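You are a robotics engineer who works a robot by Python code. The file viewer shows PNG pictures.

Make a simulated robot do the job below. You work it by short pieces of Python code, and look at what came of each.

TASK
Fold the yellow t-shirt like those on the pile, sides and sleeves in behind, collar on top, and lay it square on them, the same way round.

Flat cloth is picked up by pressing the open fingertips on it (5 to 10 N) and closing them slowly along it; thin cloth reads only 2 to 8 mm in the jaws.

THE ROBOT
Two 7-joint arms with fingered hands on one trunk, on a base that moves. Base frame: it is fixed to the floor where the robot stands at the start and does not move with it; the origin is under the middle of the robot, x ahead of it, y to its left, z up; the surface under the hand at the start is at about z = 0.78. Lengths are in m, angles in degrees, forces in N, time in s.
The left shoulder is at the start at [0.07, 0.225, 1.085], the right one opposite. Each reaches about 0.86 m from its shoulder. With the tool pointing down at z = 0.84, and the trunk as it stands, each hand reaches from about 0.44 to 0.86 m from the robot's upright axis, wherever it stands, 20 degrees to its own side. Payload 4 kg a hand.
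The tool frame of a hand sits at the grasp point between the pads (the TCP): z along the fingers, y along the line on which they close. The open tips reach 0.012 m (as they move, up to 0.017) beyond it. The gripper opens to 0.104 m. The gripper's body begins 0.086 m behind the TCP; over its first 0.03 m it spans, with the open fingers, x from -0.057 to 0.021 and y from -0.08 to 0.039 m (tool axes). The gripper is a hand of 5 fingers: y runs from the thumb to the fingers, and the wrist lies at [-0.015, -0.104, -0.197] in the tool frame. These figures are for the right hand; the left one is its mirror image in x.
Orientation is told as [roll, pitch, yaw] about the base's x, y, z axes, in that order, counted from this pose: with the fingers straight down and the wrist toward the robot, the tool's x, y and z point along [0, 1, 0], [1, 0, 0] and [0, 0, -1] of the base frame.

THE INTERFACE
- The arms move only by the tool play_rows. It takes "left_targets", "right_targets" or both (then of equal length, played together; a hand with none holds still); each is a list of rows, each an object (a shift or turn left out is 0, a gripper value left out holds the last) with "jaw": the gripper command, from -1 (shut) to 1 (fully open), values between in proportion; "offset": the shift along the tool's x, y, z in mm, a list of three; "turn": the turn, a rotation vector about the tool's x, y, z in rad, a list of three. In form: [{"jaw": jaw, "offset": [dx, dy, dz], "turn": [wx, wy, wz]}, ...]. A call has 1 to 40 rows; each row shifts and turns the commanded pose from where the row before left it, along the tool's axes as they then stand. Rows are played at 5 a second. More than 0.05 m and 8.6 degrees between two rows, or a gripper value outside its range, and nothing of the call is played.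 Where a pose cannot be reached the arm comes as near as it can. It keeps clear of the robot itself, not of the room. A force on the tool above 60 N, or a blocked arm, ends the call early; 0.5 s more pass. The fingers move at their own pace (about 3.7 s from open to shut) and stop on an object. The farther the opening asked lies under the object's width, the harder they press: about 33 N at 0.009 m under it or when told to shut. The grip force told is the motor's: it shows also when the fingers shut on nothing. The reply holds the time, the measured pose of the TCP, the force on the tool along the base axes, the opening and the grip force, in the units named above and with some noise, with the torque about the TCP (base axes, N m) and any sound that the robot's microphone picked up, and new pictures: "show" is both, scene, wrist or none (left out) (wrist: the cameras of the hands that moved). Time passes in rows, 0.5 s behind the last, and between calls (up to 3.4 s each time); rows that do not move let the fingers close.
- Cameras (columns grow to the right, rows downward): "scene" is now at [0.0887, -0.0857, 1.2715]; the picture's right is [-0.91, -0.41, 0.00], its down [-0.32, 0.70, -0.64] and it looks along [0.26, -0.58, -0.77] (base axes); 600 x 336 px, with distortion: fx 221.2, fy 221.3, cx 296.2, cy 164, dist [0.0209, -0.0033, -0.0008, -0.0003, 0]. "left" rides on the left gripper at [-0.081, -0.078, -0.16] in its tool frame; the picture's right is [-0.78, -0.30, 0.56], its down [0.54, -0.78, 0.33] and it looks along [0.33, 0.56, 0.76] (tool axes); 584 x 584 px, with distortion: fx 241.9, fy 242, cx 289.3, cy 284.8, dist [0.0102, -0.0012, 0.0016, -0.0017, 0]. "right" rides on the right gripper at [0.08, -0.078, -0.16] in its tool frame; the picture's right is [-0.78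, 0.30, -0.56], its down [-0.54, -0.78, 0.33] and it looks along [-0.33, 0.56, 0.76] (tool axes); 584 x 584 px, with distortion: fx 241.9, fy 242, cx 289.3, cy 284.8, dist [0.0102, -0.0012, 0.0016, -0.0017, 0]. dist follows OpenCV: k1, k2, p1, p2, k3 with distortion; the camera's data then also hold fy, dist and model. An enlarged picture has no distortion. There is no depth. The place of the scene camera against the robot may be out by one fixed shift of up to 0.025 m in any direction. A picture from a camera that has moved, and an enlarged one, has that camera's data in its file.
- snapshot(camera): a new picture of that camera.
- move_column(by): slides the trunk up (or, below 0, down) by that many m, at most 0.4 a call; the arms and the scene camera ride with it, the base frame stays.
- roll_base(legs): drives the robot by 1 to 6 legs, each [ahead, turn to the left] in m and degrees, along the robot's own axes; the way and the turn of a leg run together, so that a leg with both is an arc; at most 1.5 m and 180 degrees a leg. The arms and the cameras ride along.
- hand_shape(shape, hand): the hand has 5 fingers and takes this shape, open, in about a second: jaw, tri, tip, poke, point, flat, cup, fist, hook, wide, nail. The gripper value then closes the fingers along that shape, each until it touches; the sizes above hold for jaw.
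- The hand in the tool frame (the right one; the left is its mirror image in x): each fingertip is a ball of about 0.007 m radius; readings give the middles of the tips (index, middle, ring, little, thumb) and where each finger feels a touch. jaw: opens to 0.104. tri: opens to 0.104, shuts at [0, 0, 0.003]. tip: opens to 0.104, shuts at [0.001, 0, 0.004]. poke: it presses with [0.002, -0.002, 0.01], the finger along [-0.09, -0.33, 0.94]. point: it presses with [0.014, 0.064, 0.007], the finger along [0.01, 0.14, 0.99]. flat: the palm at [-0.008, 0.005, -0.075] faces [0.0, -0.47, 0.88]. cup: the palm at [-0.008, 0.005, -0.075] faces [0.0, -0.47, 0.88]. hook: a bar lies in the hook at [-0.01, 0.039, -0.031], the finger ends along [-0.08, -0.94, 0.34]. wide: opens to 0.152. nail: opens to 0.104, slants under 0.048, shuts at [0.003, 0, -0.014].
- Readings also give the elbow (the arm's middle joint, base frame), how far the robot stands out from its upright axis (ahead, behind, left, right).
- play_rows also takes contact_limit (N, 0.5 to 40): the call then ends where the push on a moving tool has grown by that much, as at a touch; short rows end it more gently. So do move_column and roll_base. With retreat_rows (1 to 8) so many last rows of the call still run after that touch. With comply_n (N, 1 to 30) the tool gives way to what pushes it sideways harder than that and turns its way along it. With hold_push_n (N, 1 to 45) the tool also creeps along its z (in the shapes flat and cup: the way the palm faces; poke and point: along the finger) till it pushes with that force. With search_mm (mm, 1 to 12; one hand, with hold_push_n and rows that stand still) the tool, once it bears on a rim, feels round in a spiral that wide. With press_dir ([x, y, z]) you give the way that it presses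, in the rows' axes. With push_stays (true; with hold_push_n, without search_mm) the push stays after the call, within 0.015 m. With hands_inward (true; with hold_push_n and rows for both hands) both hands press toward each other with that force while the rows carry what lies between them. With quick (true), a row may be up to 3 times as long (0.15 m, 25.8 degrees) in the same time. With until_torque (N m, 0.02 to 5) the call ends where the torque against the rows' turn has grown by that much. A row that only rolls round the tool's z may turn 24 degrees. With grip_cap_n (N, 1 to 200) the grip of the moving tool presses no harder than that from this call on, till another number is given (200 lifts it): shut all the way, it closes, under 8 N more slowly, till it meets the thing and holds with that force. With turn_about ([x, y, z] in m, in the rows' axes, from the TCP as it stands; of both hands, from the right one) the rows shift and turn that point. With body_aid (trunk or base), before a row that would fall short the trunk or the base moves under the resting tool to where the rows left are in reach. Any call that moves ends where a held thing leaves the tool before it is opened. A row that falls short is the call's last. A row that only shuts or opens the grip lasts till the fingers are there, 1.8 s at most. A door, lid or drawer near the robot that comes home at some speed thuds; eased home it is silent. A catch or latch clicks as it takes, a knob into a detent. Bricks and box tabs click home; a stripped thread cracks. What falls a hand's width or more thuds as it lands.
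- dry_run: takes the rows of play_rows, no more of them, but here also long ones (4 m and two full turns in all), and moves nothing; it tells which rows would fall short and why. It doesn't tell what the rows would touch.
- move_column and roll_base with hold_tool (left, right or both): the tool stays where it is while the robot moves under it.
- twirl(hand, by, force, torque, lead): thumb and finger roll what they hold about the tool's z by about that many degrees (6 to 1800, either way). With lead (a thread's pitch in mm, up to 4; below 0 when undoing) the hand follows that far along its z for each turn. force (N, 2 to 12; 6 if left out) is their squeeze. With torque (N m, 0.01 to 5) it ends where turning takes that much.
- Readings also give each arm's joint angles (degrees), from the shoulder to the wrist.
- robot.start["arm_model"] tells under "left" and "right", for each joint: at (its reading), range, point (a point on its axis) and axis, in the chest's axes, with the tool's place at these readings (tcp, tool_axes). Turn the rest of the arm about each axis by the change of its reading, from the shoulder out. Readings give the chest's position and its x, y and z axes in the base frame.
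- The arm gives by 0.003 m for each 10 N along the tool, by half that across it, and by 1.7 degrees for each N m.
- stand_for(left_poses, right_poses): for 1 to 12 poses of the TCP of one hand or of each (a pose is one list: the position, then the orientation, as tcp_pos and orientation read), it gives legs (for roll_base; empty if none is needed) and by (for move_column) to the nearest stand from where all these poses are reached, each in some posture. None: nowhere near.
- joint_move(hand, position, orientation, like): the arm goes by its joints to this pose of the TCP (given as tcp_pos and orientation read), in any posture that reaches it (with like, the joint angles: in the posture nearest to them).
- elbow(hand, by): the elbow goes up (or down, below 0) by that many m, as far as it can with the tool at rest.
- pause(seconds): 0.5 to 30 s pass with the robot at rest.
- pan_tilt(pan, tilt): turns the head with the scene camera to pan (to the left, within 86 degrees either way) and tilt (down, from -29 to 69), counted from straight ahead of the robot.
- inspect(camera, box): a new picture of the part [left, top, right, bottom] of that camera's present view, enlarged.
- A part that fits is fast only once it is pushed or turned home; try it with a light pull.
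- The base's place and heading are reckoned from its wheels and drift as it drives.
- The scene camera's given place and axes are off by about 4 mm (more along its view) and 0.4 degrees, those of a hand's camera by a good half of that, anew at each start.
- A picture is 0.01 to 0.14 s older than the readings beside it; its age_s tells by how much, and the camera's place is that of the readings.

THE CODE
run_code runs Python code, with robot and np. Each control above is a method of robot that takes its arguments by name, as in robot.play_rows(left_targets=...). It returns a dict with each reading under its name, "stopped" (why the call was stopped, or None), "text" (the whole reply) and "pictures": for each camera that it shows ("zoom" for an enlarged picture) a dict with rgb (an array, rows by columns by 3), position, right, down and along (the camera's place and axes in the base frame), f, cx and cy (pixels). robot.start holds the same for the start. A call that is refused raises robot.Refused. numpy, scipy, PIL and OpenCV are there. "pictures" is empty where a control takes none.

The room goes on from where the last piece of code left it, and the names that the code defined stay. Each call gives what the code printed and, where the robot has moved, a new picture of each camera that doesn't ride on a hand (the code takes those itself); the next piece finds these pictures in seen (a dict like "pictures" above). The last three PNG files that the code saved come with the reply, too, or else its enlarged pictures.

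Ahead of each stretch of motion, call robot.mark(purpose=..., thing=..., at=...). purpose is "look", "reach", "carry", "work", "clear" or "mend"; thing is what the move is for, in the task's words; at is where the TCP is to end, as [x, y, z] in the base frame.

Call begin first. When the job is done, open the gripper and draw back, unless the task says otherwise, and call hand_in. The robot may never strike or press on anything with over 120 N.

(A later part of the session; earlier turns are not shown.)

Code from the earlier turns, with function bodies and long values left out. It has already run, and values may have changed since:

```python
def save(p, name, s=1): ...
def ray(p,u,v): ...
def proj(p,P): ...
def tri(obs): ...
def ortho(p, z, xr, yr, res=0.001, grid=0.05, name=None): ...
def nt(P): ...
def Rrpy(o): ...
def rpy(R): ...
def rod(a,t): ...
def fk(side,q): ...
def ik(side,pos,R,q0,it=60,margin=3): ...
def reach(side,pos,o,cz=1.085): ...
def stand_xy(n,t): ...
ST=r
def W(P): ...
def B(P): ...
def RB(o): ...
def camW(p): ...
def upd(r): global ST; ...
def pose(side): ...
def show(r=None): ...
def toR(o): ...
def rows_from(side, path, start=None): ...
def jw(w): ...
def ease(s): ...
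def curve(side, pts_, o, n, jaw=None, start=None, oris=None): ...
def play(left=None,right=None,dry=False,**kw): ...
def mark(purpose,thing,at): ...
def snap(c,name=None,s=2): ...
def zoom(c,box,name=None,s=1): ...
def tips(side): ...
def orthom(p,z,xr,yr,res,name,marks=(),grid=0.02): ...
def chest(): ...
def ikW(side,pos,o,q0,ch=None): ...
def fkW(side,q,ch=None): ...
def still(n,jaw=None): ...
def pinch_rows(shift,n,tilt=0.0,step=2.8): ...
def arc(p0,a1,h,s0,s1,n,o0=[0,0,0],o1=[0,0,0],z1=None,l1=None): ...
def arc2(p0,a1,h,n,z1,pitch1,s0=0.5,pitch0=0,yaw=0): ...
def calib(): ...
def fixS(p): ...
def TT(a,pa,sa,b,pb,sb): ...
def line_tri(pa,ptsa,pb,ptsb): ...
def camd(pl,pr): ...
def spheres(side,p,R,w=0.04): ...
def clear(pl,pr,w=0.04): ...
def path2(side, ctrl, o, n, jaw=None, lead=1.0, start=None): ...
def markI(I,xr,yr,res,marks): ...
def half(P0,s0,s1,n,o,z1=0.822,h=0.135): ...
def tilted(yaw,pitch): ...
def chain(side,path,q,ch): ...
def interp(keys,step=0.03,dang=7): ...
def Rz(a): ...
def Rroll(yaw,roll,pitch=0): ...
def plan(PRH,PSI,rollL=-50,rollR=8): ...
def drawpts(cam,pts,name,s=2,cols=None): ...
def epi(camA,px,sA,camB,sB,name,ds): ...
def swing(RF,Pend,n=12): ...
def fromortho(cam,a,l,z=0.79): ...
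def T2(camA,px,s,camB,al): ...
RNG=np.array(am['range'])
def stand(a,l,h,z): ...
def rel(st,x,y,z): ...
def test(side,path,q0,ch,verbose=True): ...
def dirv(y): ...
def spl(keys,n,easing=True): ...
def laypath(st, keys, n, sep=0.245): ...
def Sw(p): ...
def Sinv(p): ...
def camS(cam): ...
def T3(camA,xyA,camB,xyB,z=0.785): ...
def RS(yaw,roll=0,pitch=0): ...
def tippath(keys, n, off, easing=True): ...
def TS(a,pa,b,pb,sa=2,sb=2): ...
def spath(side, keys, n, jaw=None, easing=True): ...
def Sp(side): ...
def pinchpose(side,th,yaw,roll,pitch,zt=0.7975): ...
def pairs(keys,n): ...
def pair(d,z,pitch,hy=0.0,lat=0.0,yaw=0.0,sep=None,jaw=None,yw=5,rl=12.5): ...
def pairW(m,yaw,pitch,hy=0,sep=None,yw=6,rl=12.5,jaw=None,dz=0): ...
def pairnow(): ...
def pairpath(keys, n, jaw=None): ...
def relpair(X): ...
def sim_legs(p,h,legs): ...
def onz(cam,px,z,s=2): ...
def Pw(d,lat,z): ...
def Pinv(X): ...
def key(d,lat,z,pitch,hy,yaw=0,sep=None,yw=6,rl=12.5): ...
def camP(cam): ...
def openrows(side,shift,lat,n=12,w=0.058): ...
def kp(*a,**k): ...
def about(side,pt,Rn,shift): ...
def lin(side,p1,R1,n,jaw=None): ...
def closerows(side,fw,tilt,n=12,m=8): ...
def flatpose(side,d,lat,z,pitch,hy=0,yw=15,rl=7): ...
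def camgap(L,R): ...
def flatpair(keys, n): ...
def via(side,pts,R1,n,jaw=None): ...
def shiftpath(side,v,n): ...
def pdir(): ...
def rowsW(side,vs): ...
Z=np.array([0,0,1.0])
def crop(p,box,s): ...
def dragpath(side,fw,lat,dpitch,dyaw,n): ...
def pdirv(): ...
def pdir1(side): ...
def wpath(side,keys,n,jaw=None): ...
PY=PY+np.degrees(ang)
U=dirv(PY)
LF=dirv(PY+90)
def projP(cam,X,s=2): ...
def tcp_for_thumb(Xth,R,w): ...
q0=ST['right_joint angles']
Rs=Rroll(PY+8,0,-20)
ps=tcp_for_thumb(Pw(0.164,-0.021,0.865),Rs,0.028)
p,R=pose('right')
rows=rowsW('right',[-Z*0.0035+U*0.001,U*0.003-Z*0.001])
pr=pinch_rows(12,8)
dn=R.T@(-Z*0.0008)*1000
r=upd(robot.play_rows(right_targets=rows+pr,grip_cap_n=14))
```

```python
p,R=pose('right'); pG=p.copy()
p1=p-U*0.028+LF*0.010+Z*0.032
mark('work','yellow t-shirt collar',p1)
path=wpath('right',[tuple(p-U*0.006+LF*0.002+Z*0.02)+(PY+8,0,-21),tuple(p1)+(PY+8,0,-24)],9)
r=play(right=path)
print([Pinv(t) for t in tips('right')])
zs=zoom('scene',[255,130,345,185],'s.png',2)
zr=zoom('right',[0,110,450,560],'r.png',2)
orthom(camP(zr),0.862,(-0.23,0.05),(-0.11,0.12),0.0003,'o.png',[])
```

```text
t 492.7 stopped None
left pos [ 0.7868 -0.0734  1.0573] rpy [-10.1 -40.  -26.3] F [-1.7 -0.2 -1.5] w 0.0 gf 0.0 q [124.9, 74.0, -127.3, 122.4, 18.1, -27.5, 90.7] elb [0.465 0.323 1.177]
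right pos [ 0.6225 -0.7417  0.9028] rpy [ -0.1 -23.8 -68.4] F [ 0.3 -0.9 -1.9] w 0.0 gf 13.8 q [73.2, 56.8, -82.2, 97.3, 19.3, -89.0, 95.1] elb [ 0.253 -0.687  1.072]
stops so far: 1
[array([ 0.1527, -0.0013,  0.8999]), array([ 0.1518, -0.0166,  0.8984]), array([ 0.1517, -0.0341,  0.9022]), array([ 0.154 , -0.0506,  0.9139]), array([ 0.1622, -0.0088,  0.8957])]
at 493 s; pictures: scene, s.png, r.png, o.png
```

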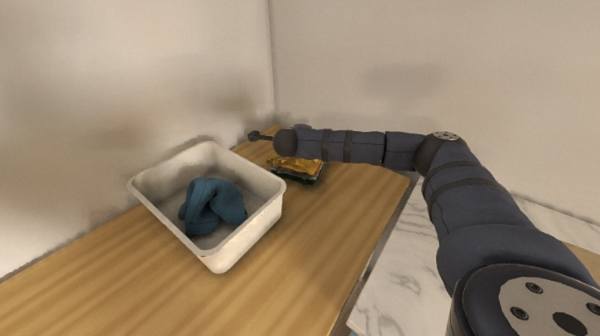

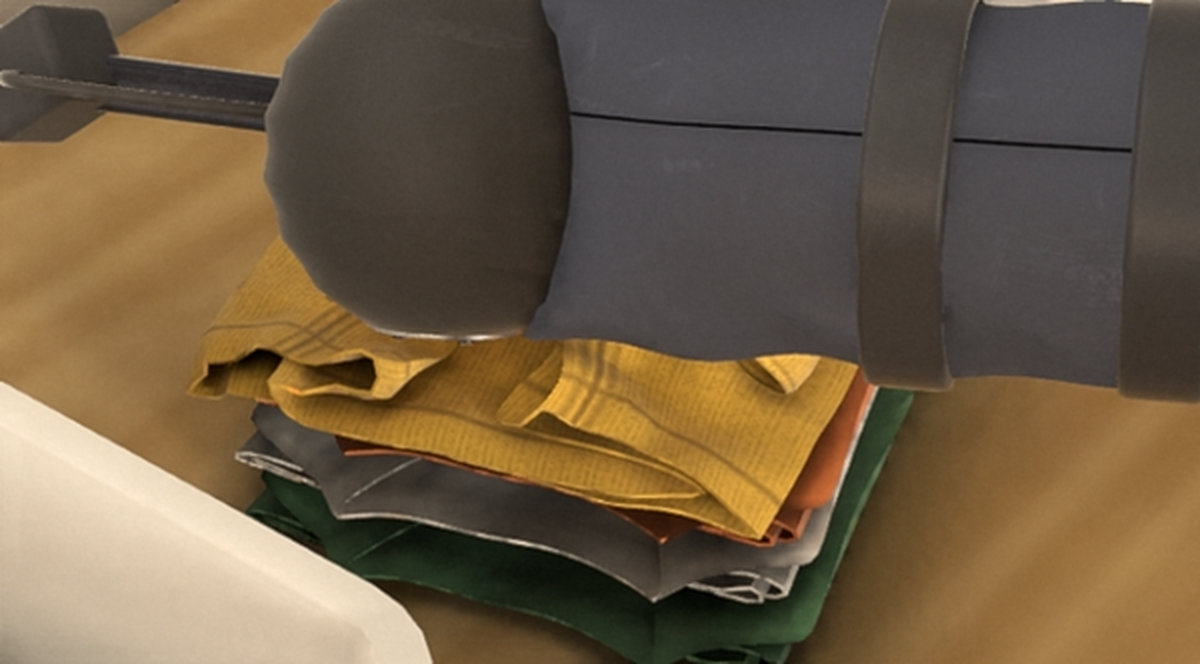

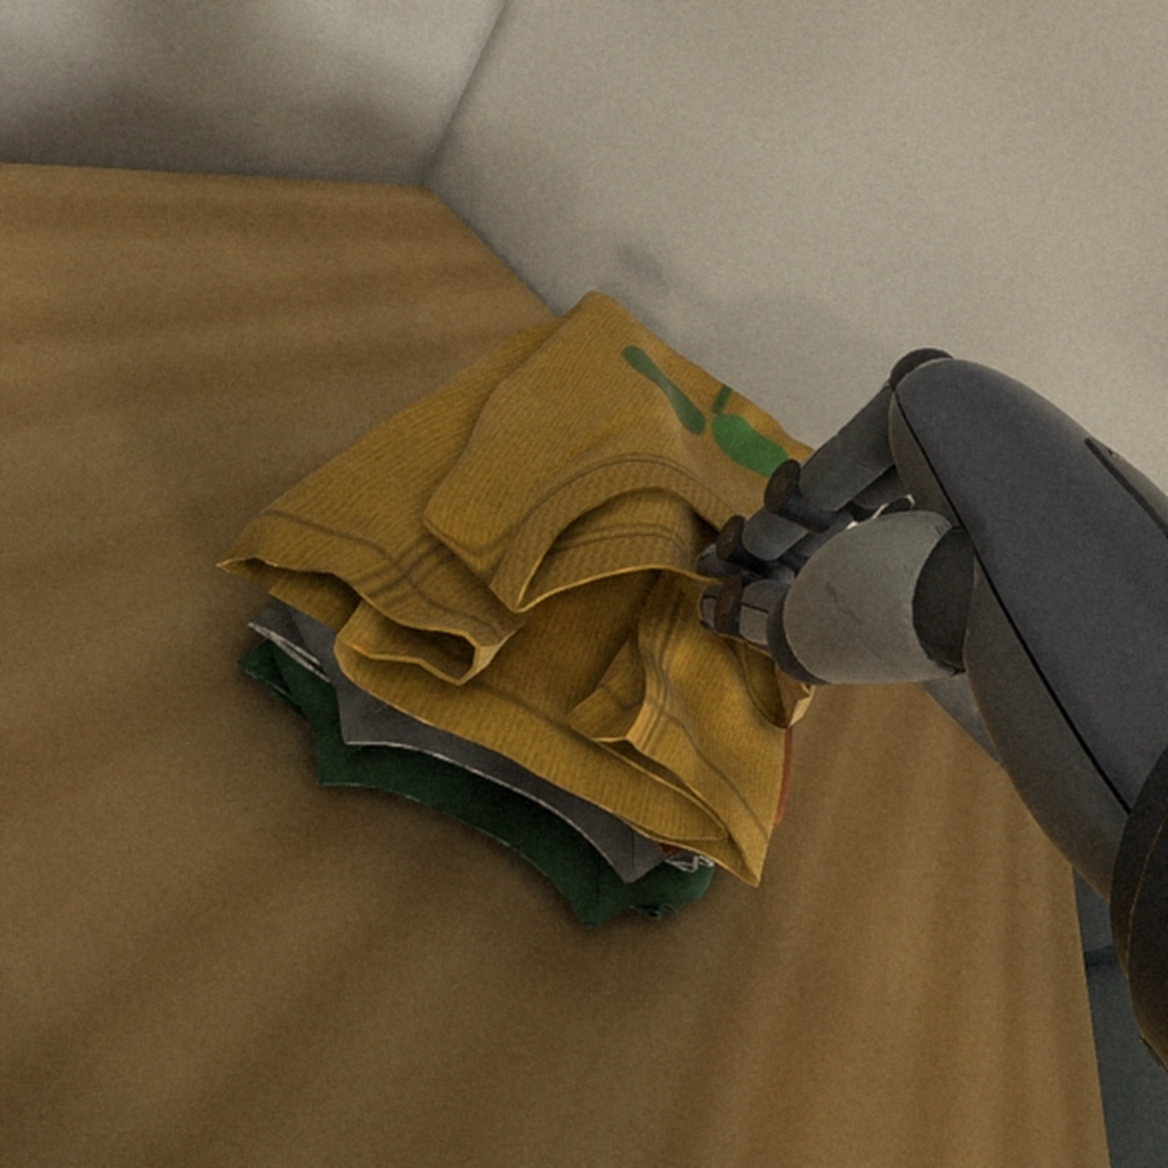

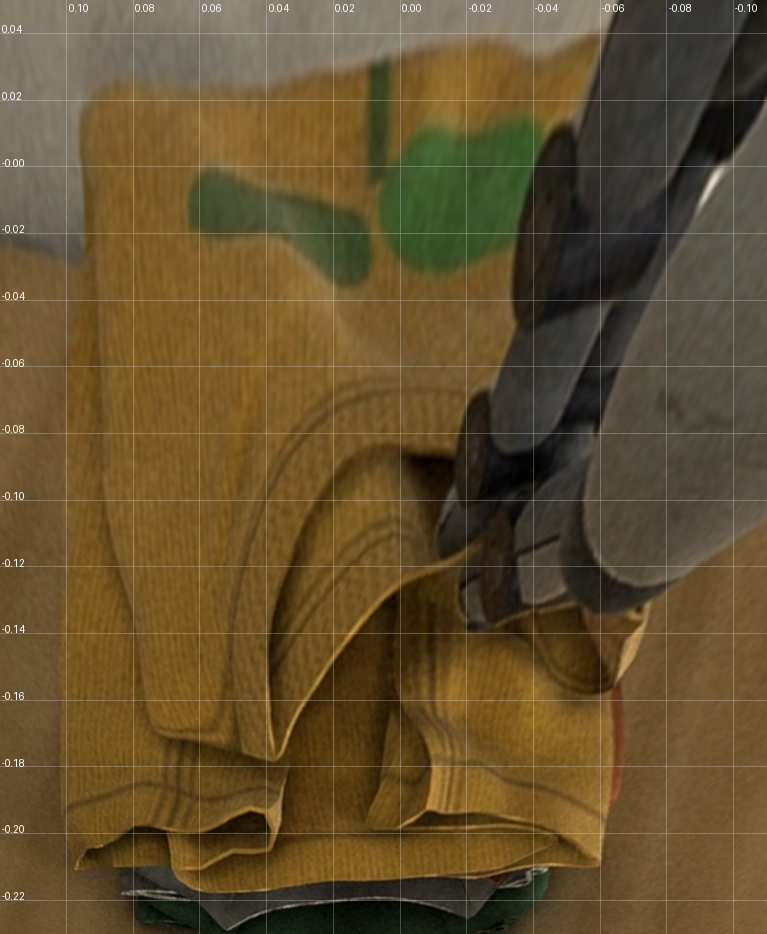

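```python
p,R=pose('right')
p1=p-U*0.03+LF*0.006+Z*0.002
mark('work','yellow t-shirt collar',p1)
r=play(right=lin('right',p1,Rroll(PY+6,0,-26),8))
print([Pinv(t) for t in tips('right')])
zs=zoom('scene',[255,130,345,185],'s.png',2)
zr=zoom('right',[0,110,450,560],'r.png',2)
orthom(camP(zr),0.862,(-0.23,0.05),(-0.11,0.12),0.0003,'o.png',[])
```

```text
t 494.5 stopped None
left pos [ 0.7868 -0.0734  1.0573] rpy [-10.1 -40.  -26.3] F [-1.6 -0.3 -1.4] w 0.0 gf 0.0 q [124.9, 74.0, -127.3, 122.4, 18.1, -27.5, 90.7] elb [0.465 0.323 1.177]
right pos [ 0.6213 -0.7117  0.9043] rpy [ -0.4 -26.1 -70. ] F [ 0.4 -1.2 -2.5] w 0.0 gf 14.2 q [72.5, 53.8, -82.5, 100.5, 16.4, -96.4, 98.2] elb [ 0.268 -0.681  1.065]
stops so far: 1
[array([0.1819, 0.0046, 0.9015]), array([ 0.1814, -0.0108,  0.9   ]), array([ 0.1819, -0.0282,  0.9039]), array([ 0.1852, -0.0447,  0.9154]), array([ 0.1914, -0.0026,  0.897 ])]
at 495 s; pictures: scene, s.png, r.png, o.png
```

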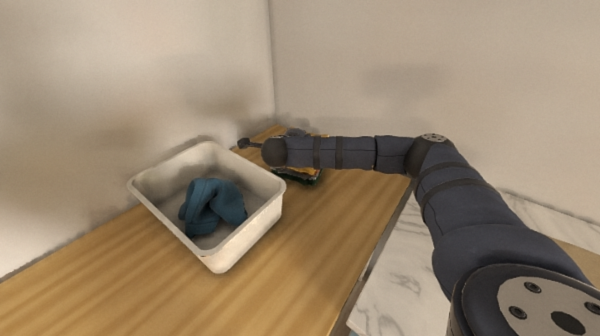

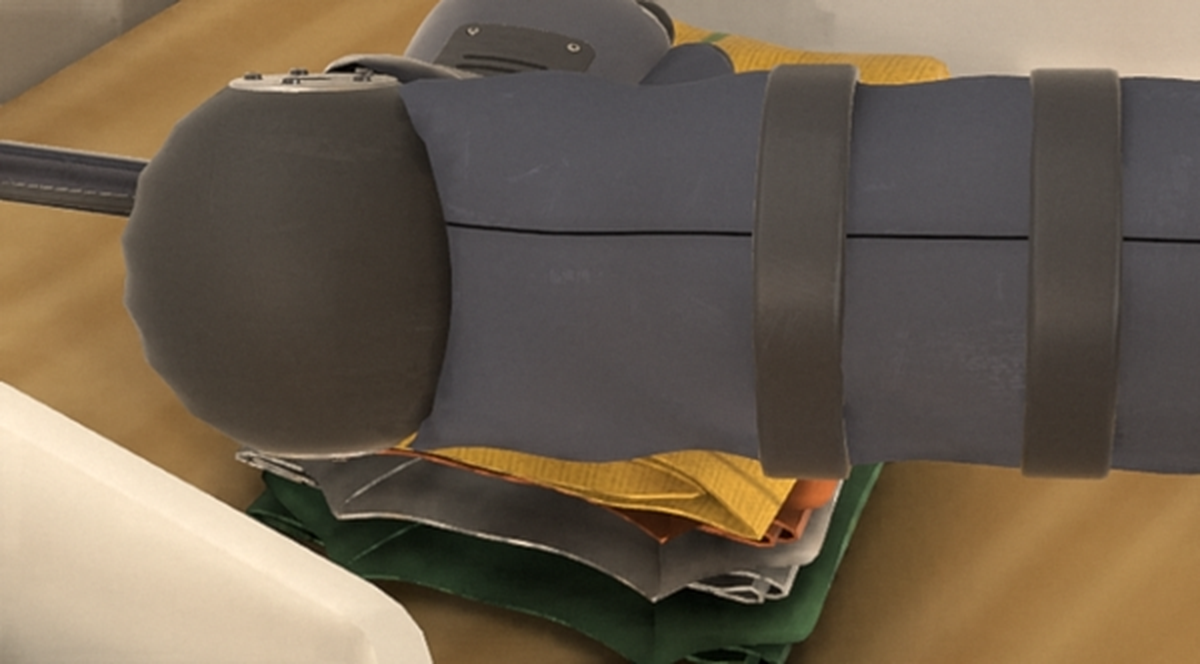

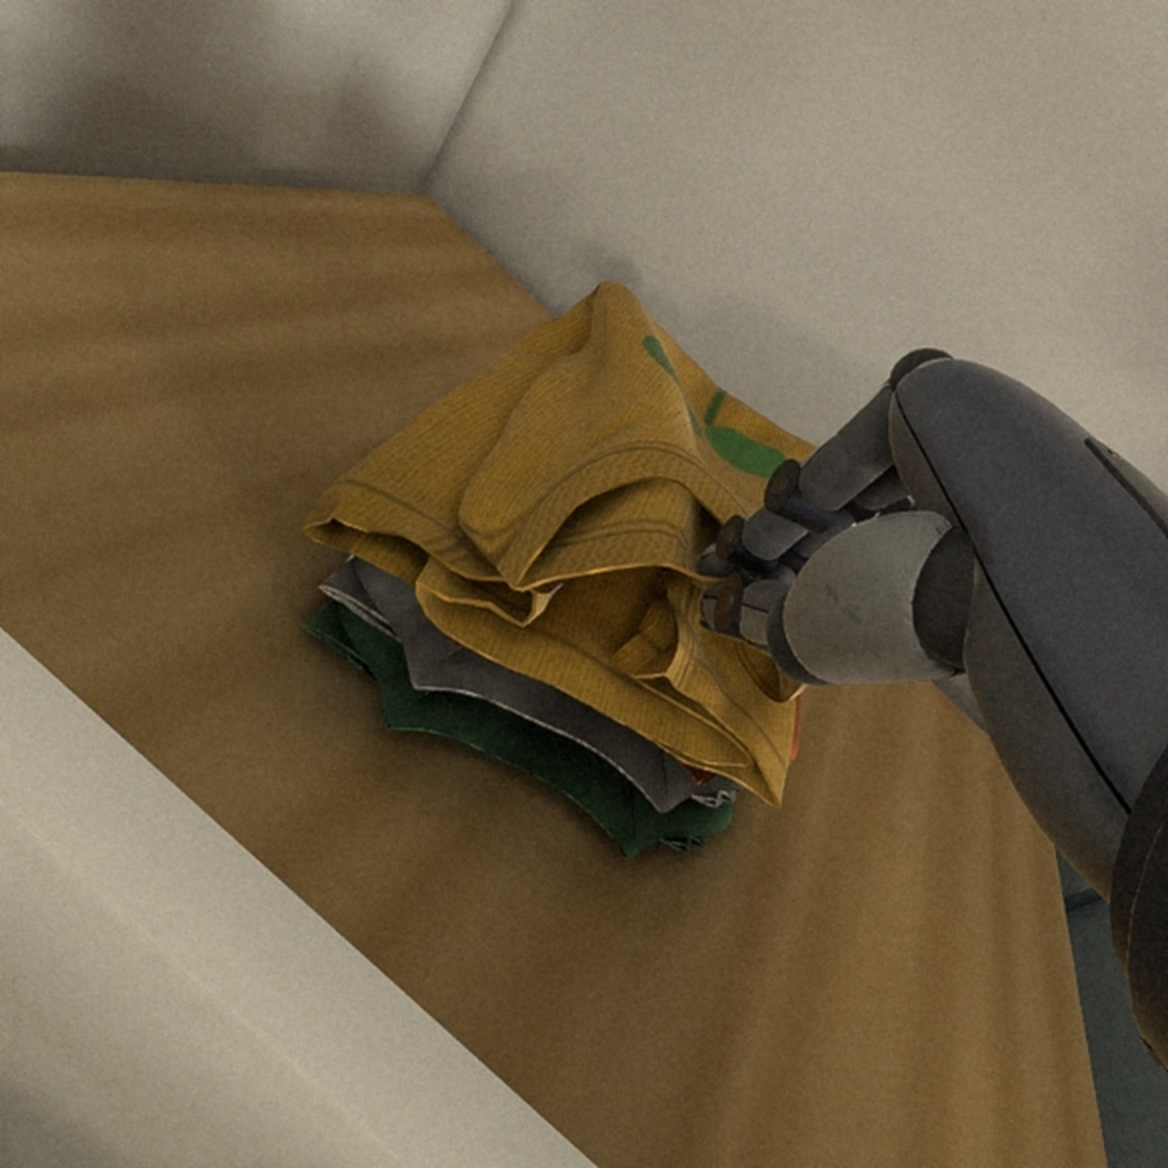

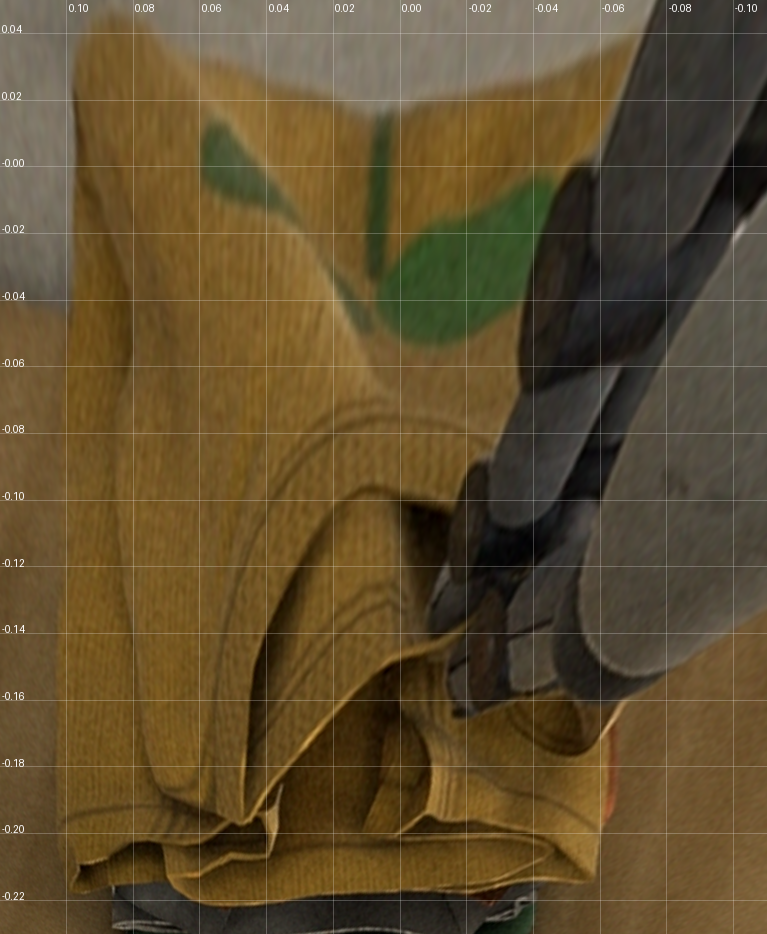

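```python
zs=zoom('scene',[255,110,345,165],'s.png',2)
pl=robot.snapshot(camera='left')['pictures']['left']; save(pl,'l.png',2)
cl=camW(pl); print(Pinv(cl['position']), projP(cl,Pw(0.1,0,0.86),1), Pinv(zr['position']), Pinv(zs['position']))
z2=zoom('right',[170,200,350,380],'r.png',2)
```

```text
[0.8364 0.1477 1.1384] [901. 118.] [0.3331 0.0638 1.0122] [ 0.7282 -0.24    1.3305]
at 495 s; pictures: s.png, l.png, r.png
```

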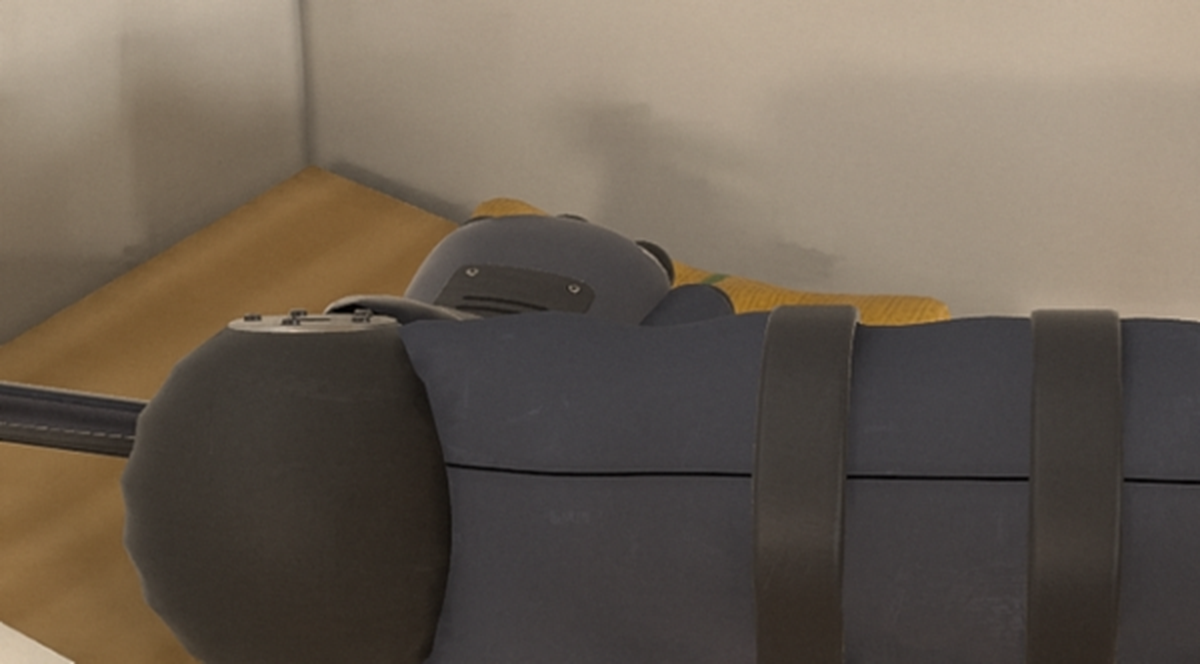

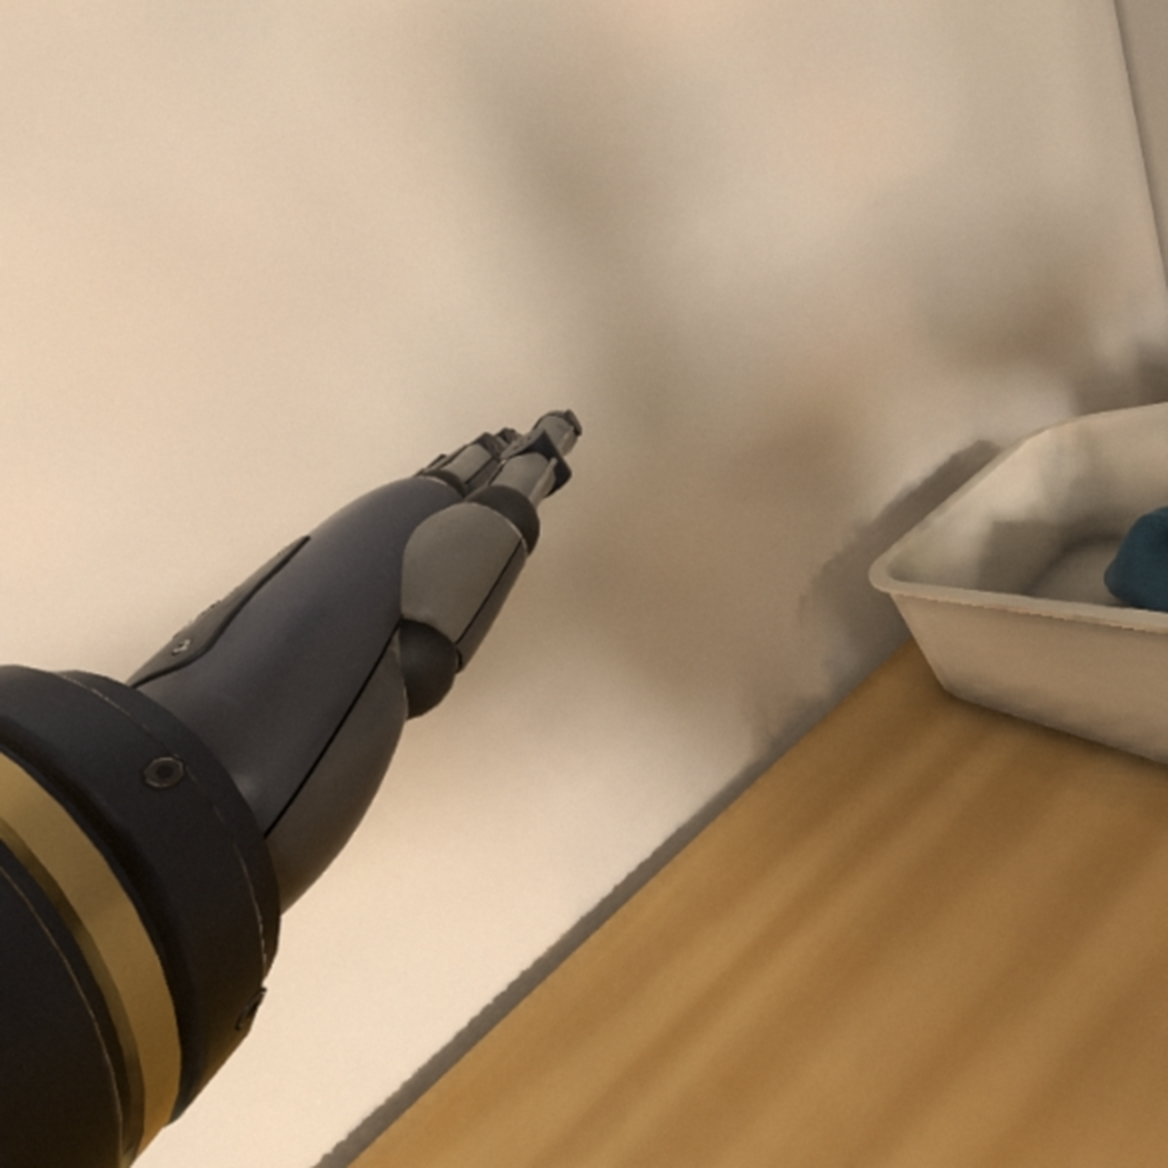

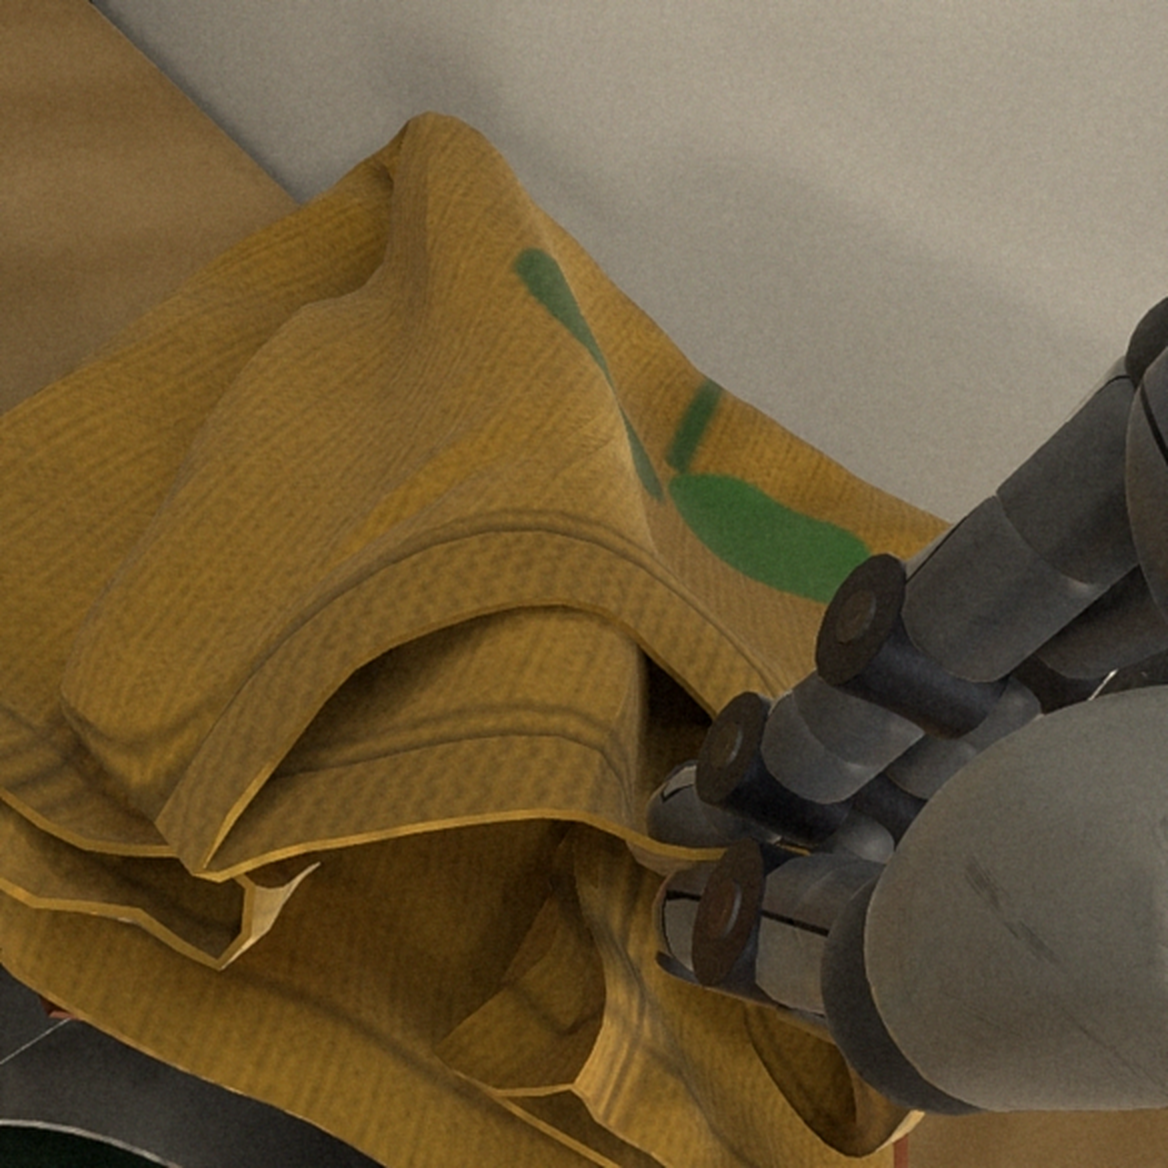

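```python
zsf=fixS(zs)
for k,(a,b) in {'Lcorner':((497,199),(432,113)),'stem':((722,274),(715,385))}.items():
    r=TT(zsf,a,2,z2,b,2); print(k,Pinv(r[0]),r[1])
for z in (0.86,0.875,0.89): print(z,'Rcorner',Pinv(onz(zsf,(945,303),z)),'Lneck',Pinv(onz(z2,(210,875),z)),'Lsh',Pinv(onz(z2,(62,700),z)),'Rneck',Pinv(onz(z2,(860,1152),z)))
```

```text
Lcorner [-0.0208  0.0949  0.8693] 0.0009
stem [-0.0057  0.0069  0.868 ] 0.0019
0.86 Rcorner [-0.0333 -0.0618  0.86  ] Lneck [0.1943 0.0457 0.86  ] Lsh [0.1836 0.0722 0.86  ] Rneck [ 0.1723 -0.0578  0.86  ]
0.875 Rcorner [-0.01   -0.0673  0.875 ] Lneck [0.2079 0.0475 0.875 ] Lsh [0.1983 0.0714 0.875 ] Rneck [ 0.1882 -0.0458  0.875 ]
0.89 Rcorner [ 0.0132 -0.0728  0.89  ] Lneck [0.2216 0.0493 0.89  ] Lsh [0.213  0.0706 0.89  ] Rneck [ 0.204  -0.0338  0.89  ]
at 495 s; pictures: none, as the robot has not moved
```

```python
p,R=pose('right')
p1=p-U*0.013+LF*0.009-Z*0.008
R1=Rroll(PY-8,0,-28)
pth=lin('right',p1,R1,8); test('right',pth,ST['right_joint angles'],chest())
mark('work','yellow t-shirt collar',p1)
r=play(right=pth)
print([Pinv(t) for t in tips('right')])
zs=zoom('scene',[255,120,345,185],'s.png',2)
zr=zoom('right',[0,110,450,560],'r.png',2)
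orthom(camP(zr),0.862,(-0.23,0.05),(-0.11,0.12),0.0003,'o.png',[])
```

```text
right err [0.] margin [ 98.  67.  64.  44. 148.   5.  67.] qend [  72.   44.  -82.   91.   16. -110.  105.]
t 497.1 stopped None
left pos [ 0.787  -0.0733  1.0572] rpy [-10.1 -40.  -26.3] F [-1.4 -0.1 -1.1] w 0.0 gf 0.0 q [124.8, 74.0, -127.3, 122.4, 18.0, -27.5, 90.7] elb [0.465 0.323 1.177]
right pos [ 0.6273 -0.6961  0.8964] rpy [  0.3 -28.1 -84.6] F [-0.8 -1.1 -1.1] w 0.0 gf 14.2 q [72.4, 43.6, -82.9, 91.4, 15.9, -110.1, 105.9] elb [ 0.318 -0.652  1.052]
stops so far: 1
[array([0.1941, 0.0131, 0.8938]), array([ 0.1981, -0.0025,  0.8926]), array([ 0.2023, -0.0187,  0.8957]), array([ 0.21  , -0.0339,  0.9069]), array([0.2049, 0.0085, 0.8889])]
at 497 s; pictures: scene, s.png, r.png, o.png
```

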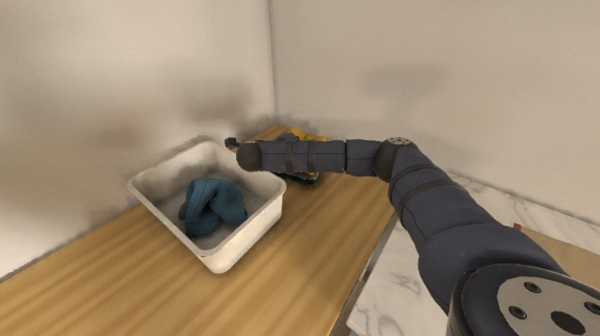

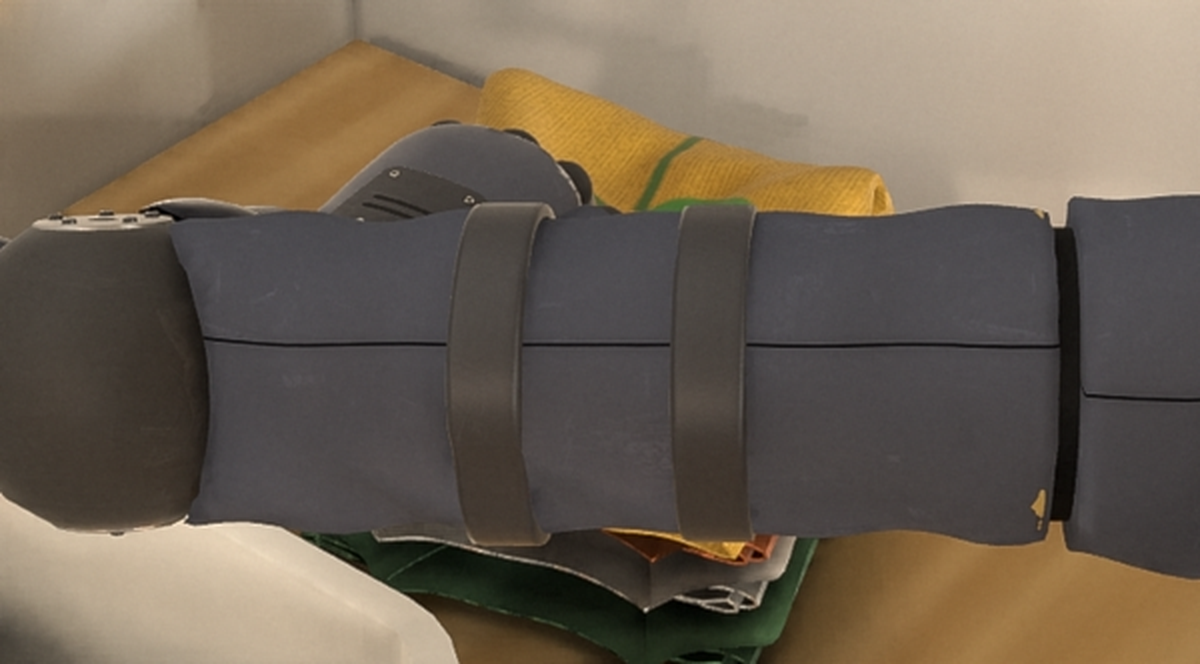

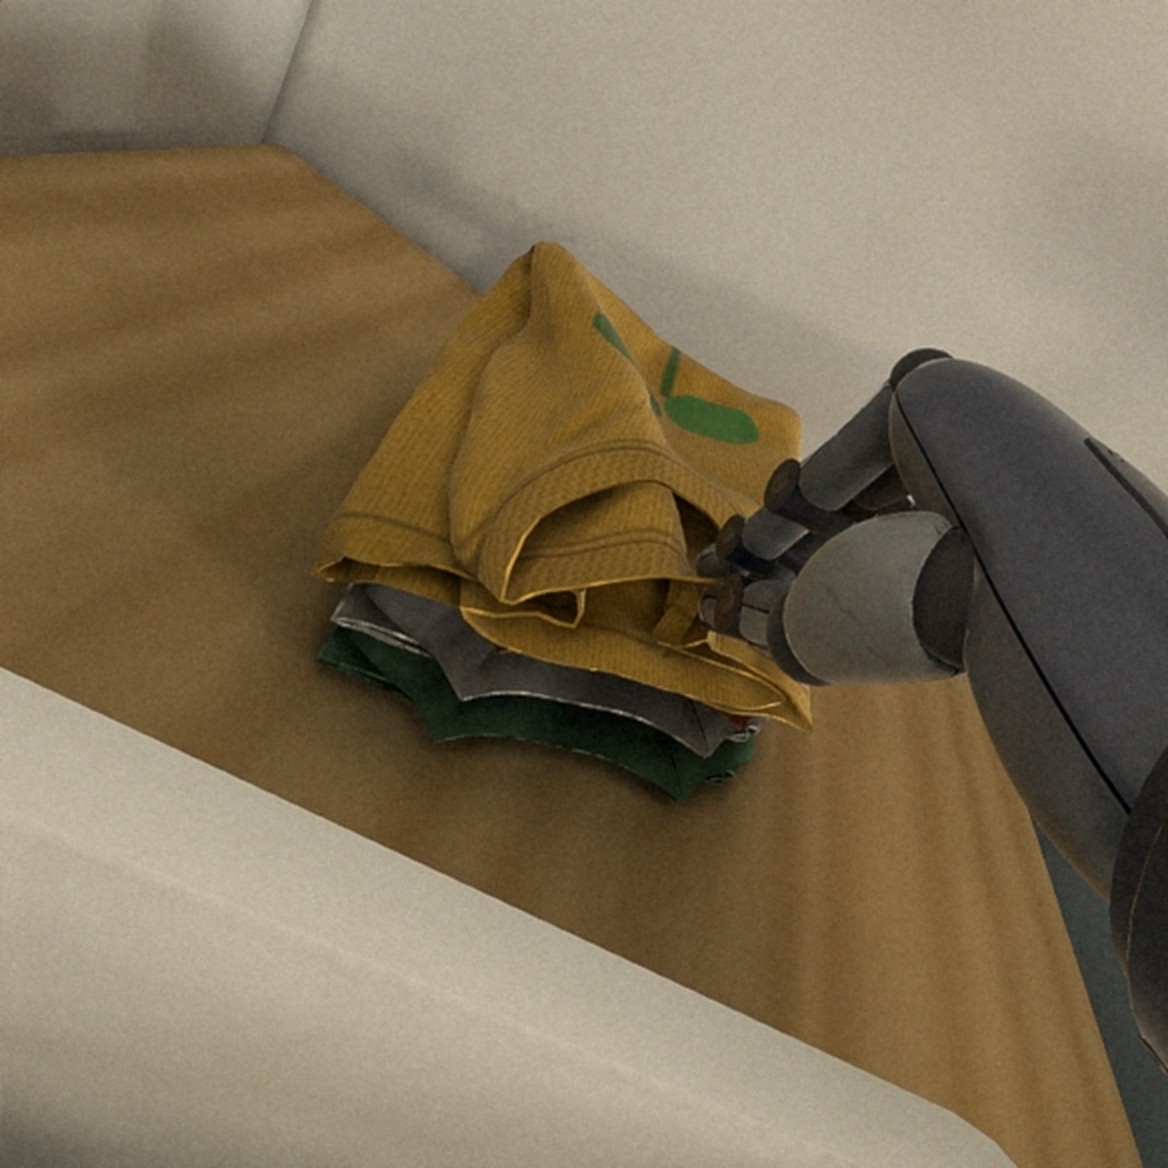

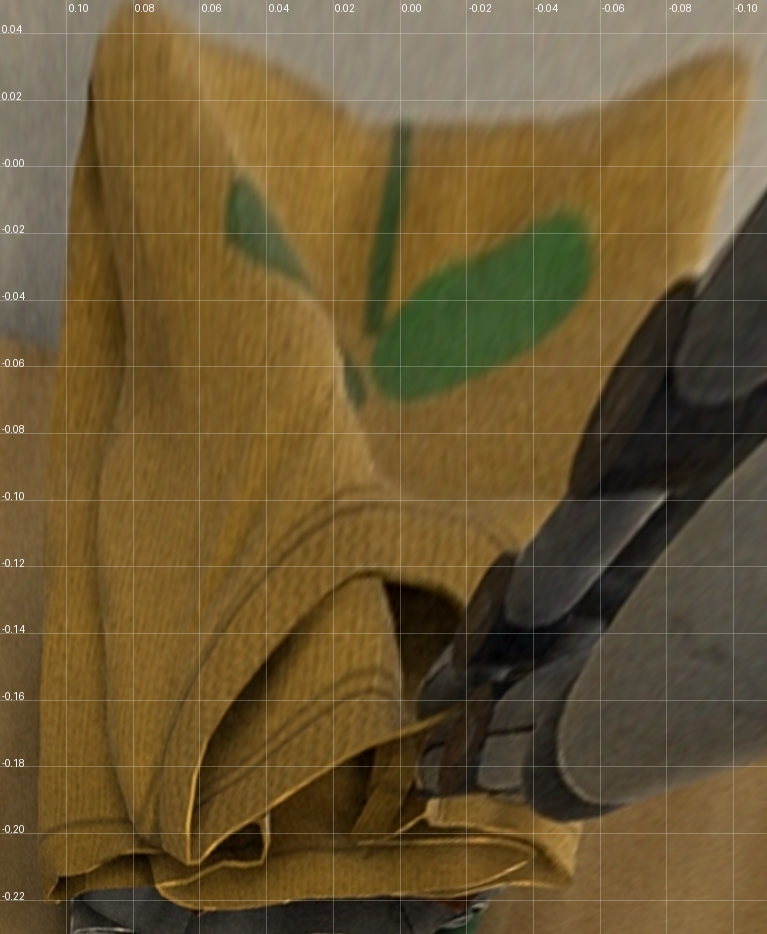

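```python
p,R=pose('right')
p1=p+U*0.005-LF*0.004-Z*0.023
R1=Rroll(PY-5,0,-28)
pth=lin('right',p1,R1,7); test('right',pth,ST['right_joint angles'],chest())
mark('work','yellow t-shirt collar',p1)
r=play(right=pth)
print([Pinv(t) for t in tips('right')])
zs=zoom('scene',[255,120,345,185],'s.png',2)
zr=zoom('right',[0,110,450,560],'r.png',2)
orthom(camP(zr),0.862,(-0.23,0.05),(-0.11,0.12),0.0003,'o.png',[])
```

```text
right err [0.] margin [ 98.  67.  63.  52. 148.   5.  65.] qend [  70.   45.  -84.   92.   15. -105.  107.]
t 498.9 stopped None
left pos [ 0.7868 -0.0734  1.0573] rpy [-10.1 -40.  -26.3] F [-0.8  0.1 -1.8] w 0.0 gf 0.1 q [124.8, 74.0, -127.3, 122.4, 18.0, -27.5, 90.7] elb [0.465 0.323 1.177]
right pos [ 0.6244 -0.7019  0.8731] rpy [  0.1 -28.1 -81.3] F [-0.5  1.  -1.4] w 0.0 gf 14.1 q [69.9, 45.5, -83.8, 92.4, 14.1, -105.6, 106.3] elb [ 0.306 -0.658  1.044]
stops so far: 1
[array([0.1894, 0.0092, 0.8705]), array([ 0.1926, -0.0066,  0.8693]), array([ 0.1958, -0.023 ,  0.8725]), array([ 0.2027, -0.0386,  0.8837]), array([0.1995, 0.0022, 0.8654])]
at 499 s; pictures: scene, s.png, r.png, o.png
```

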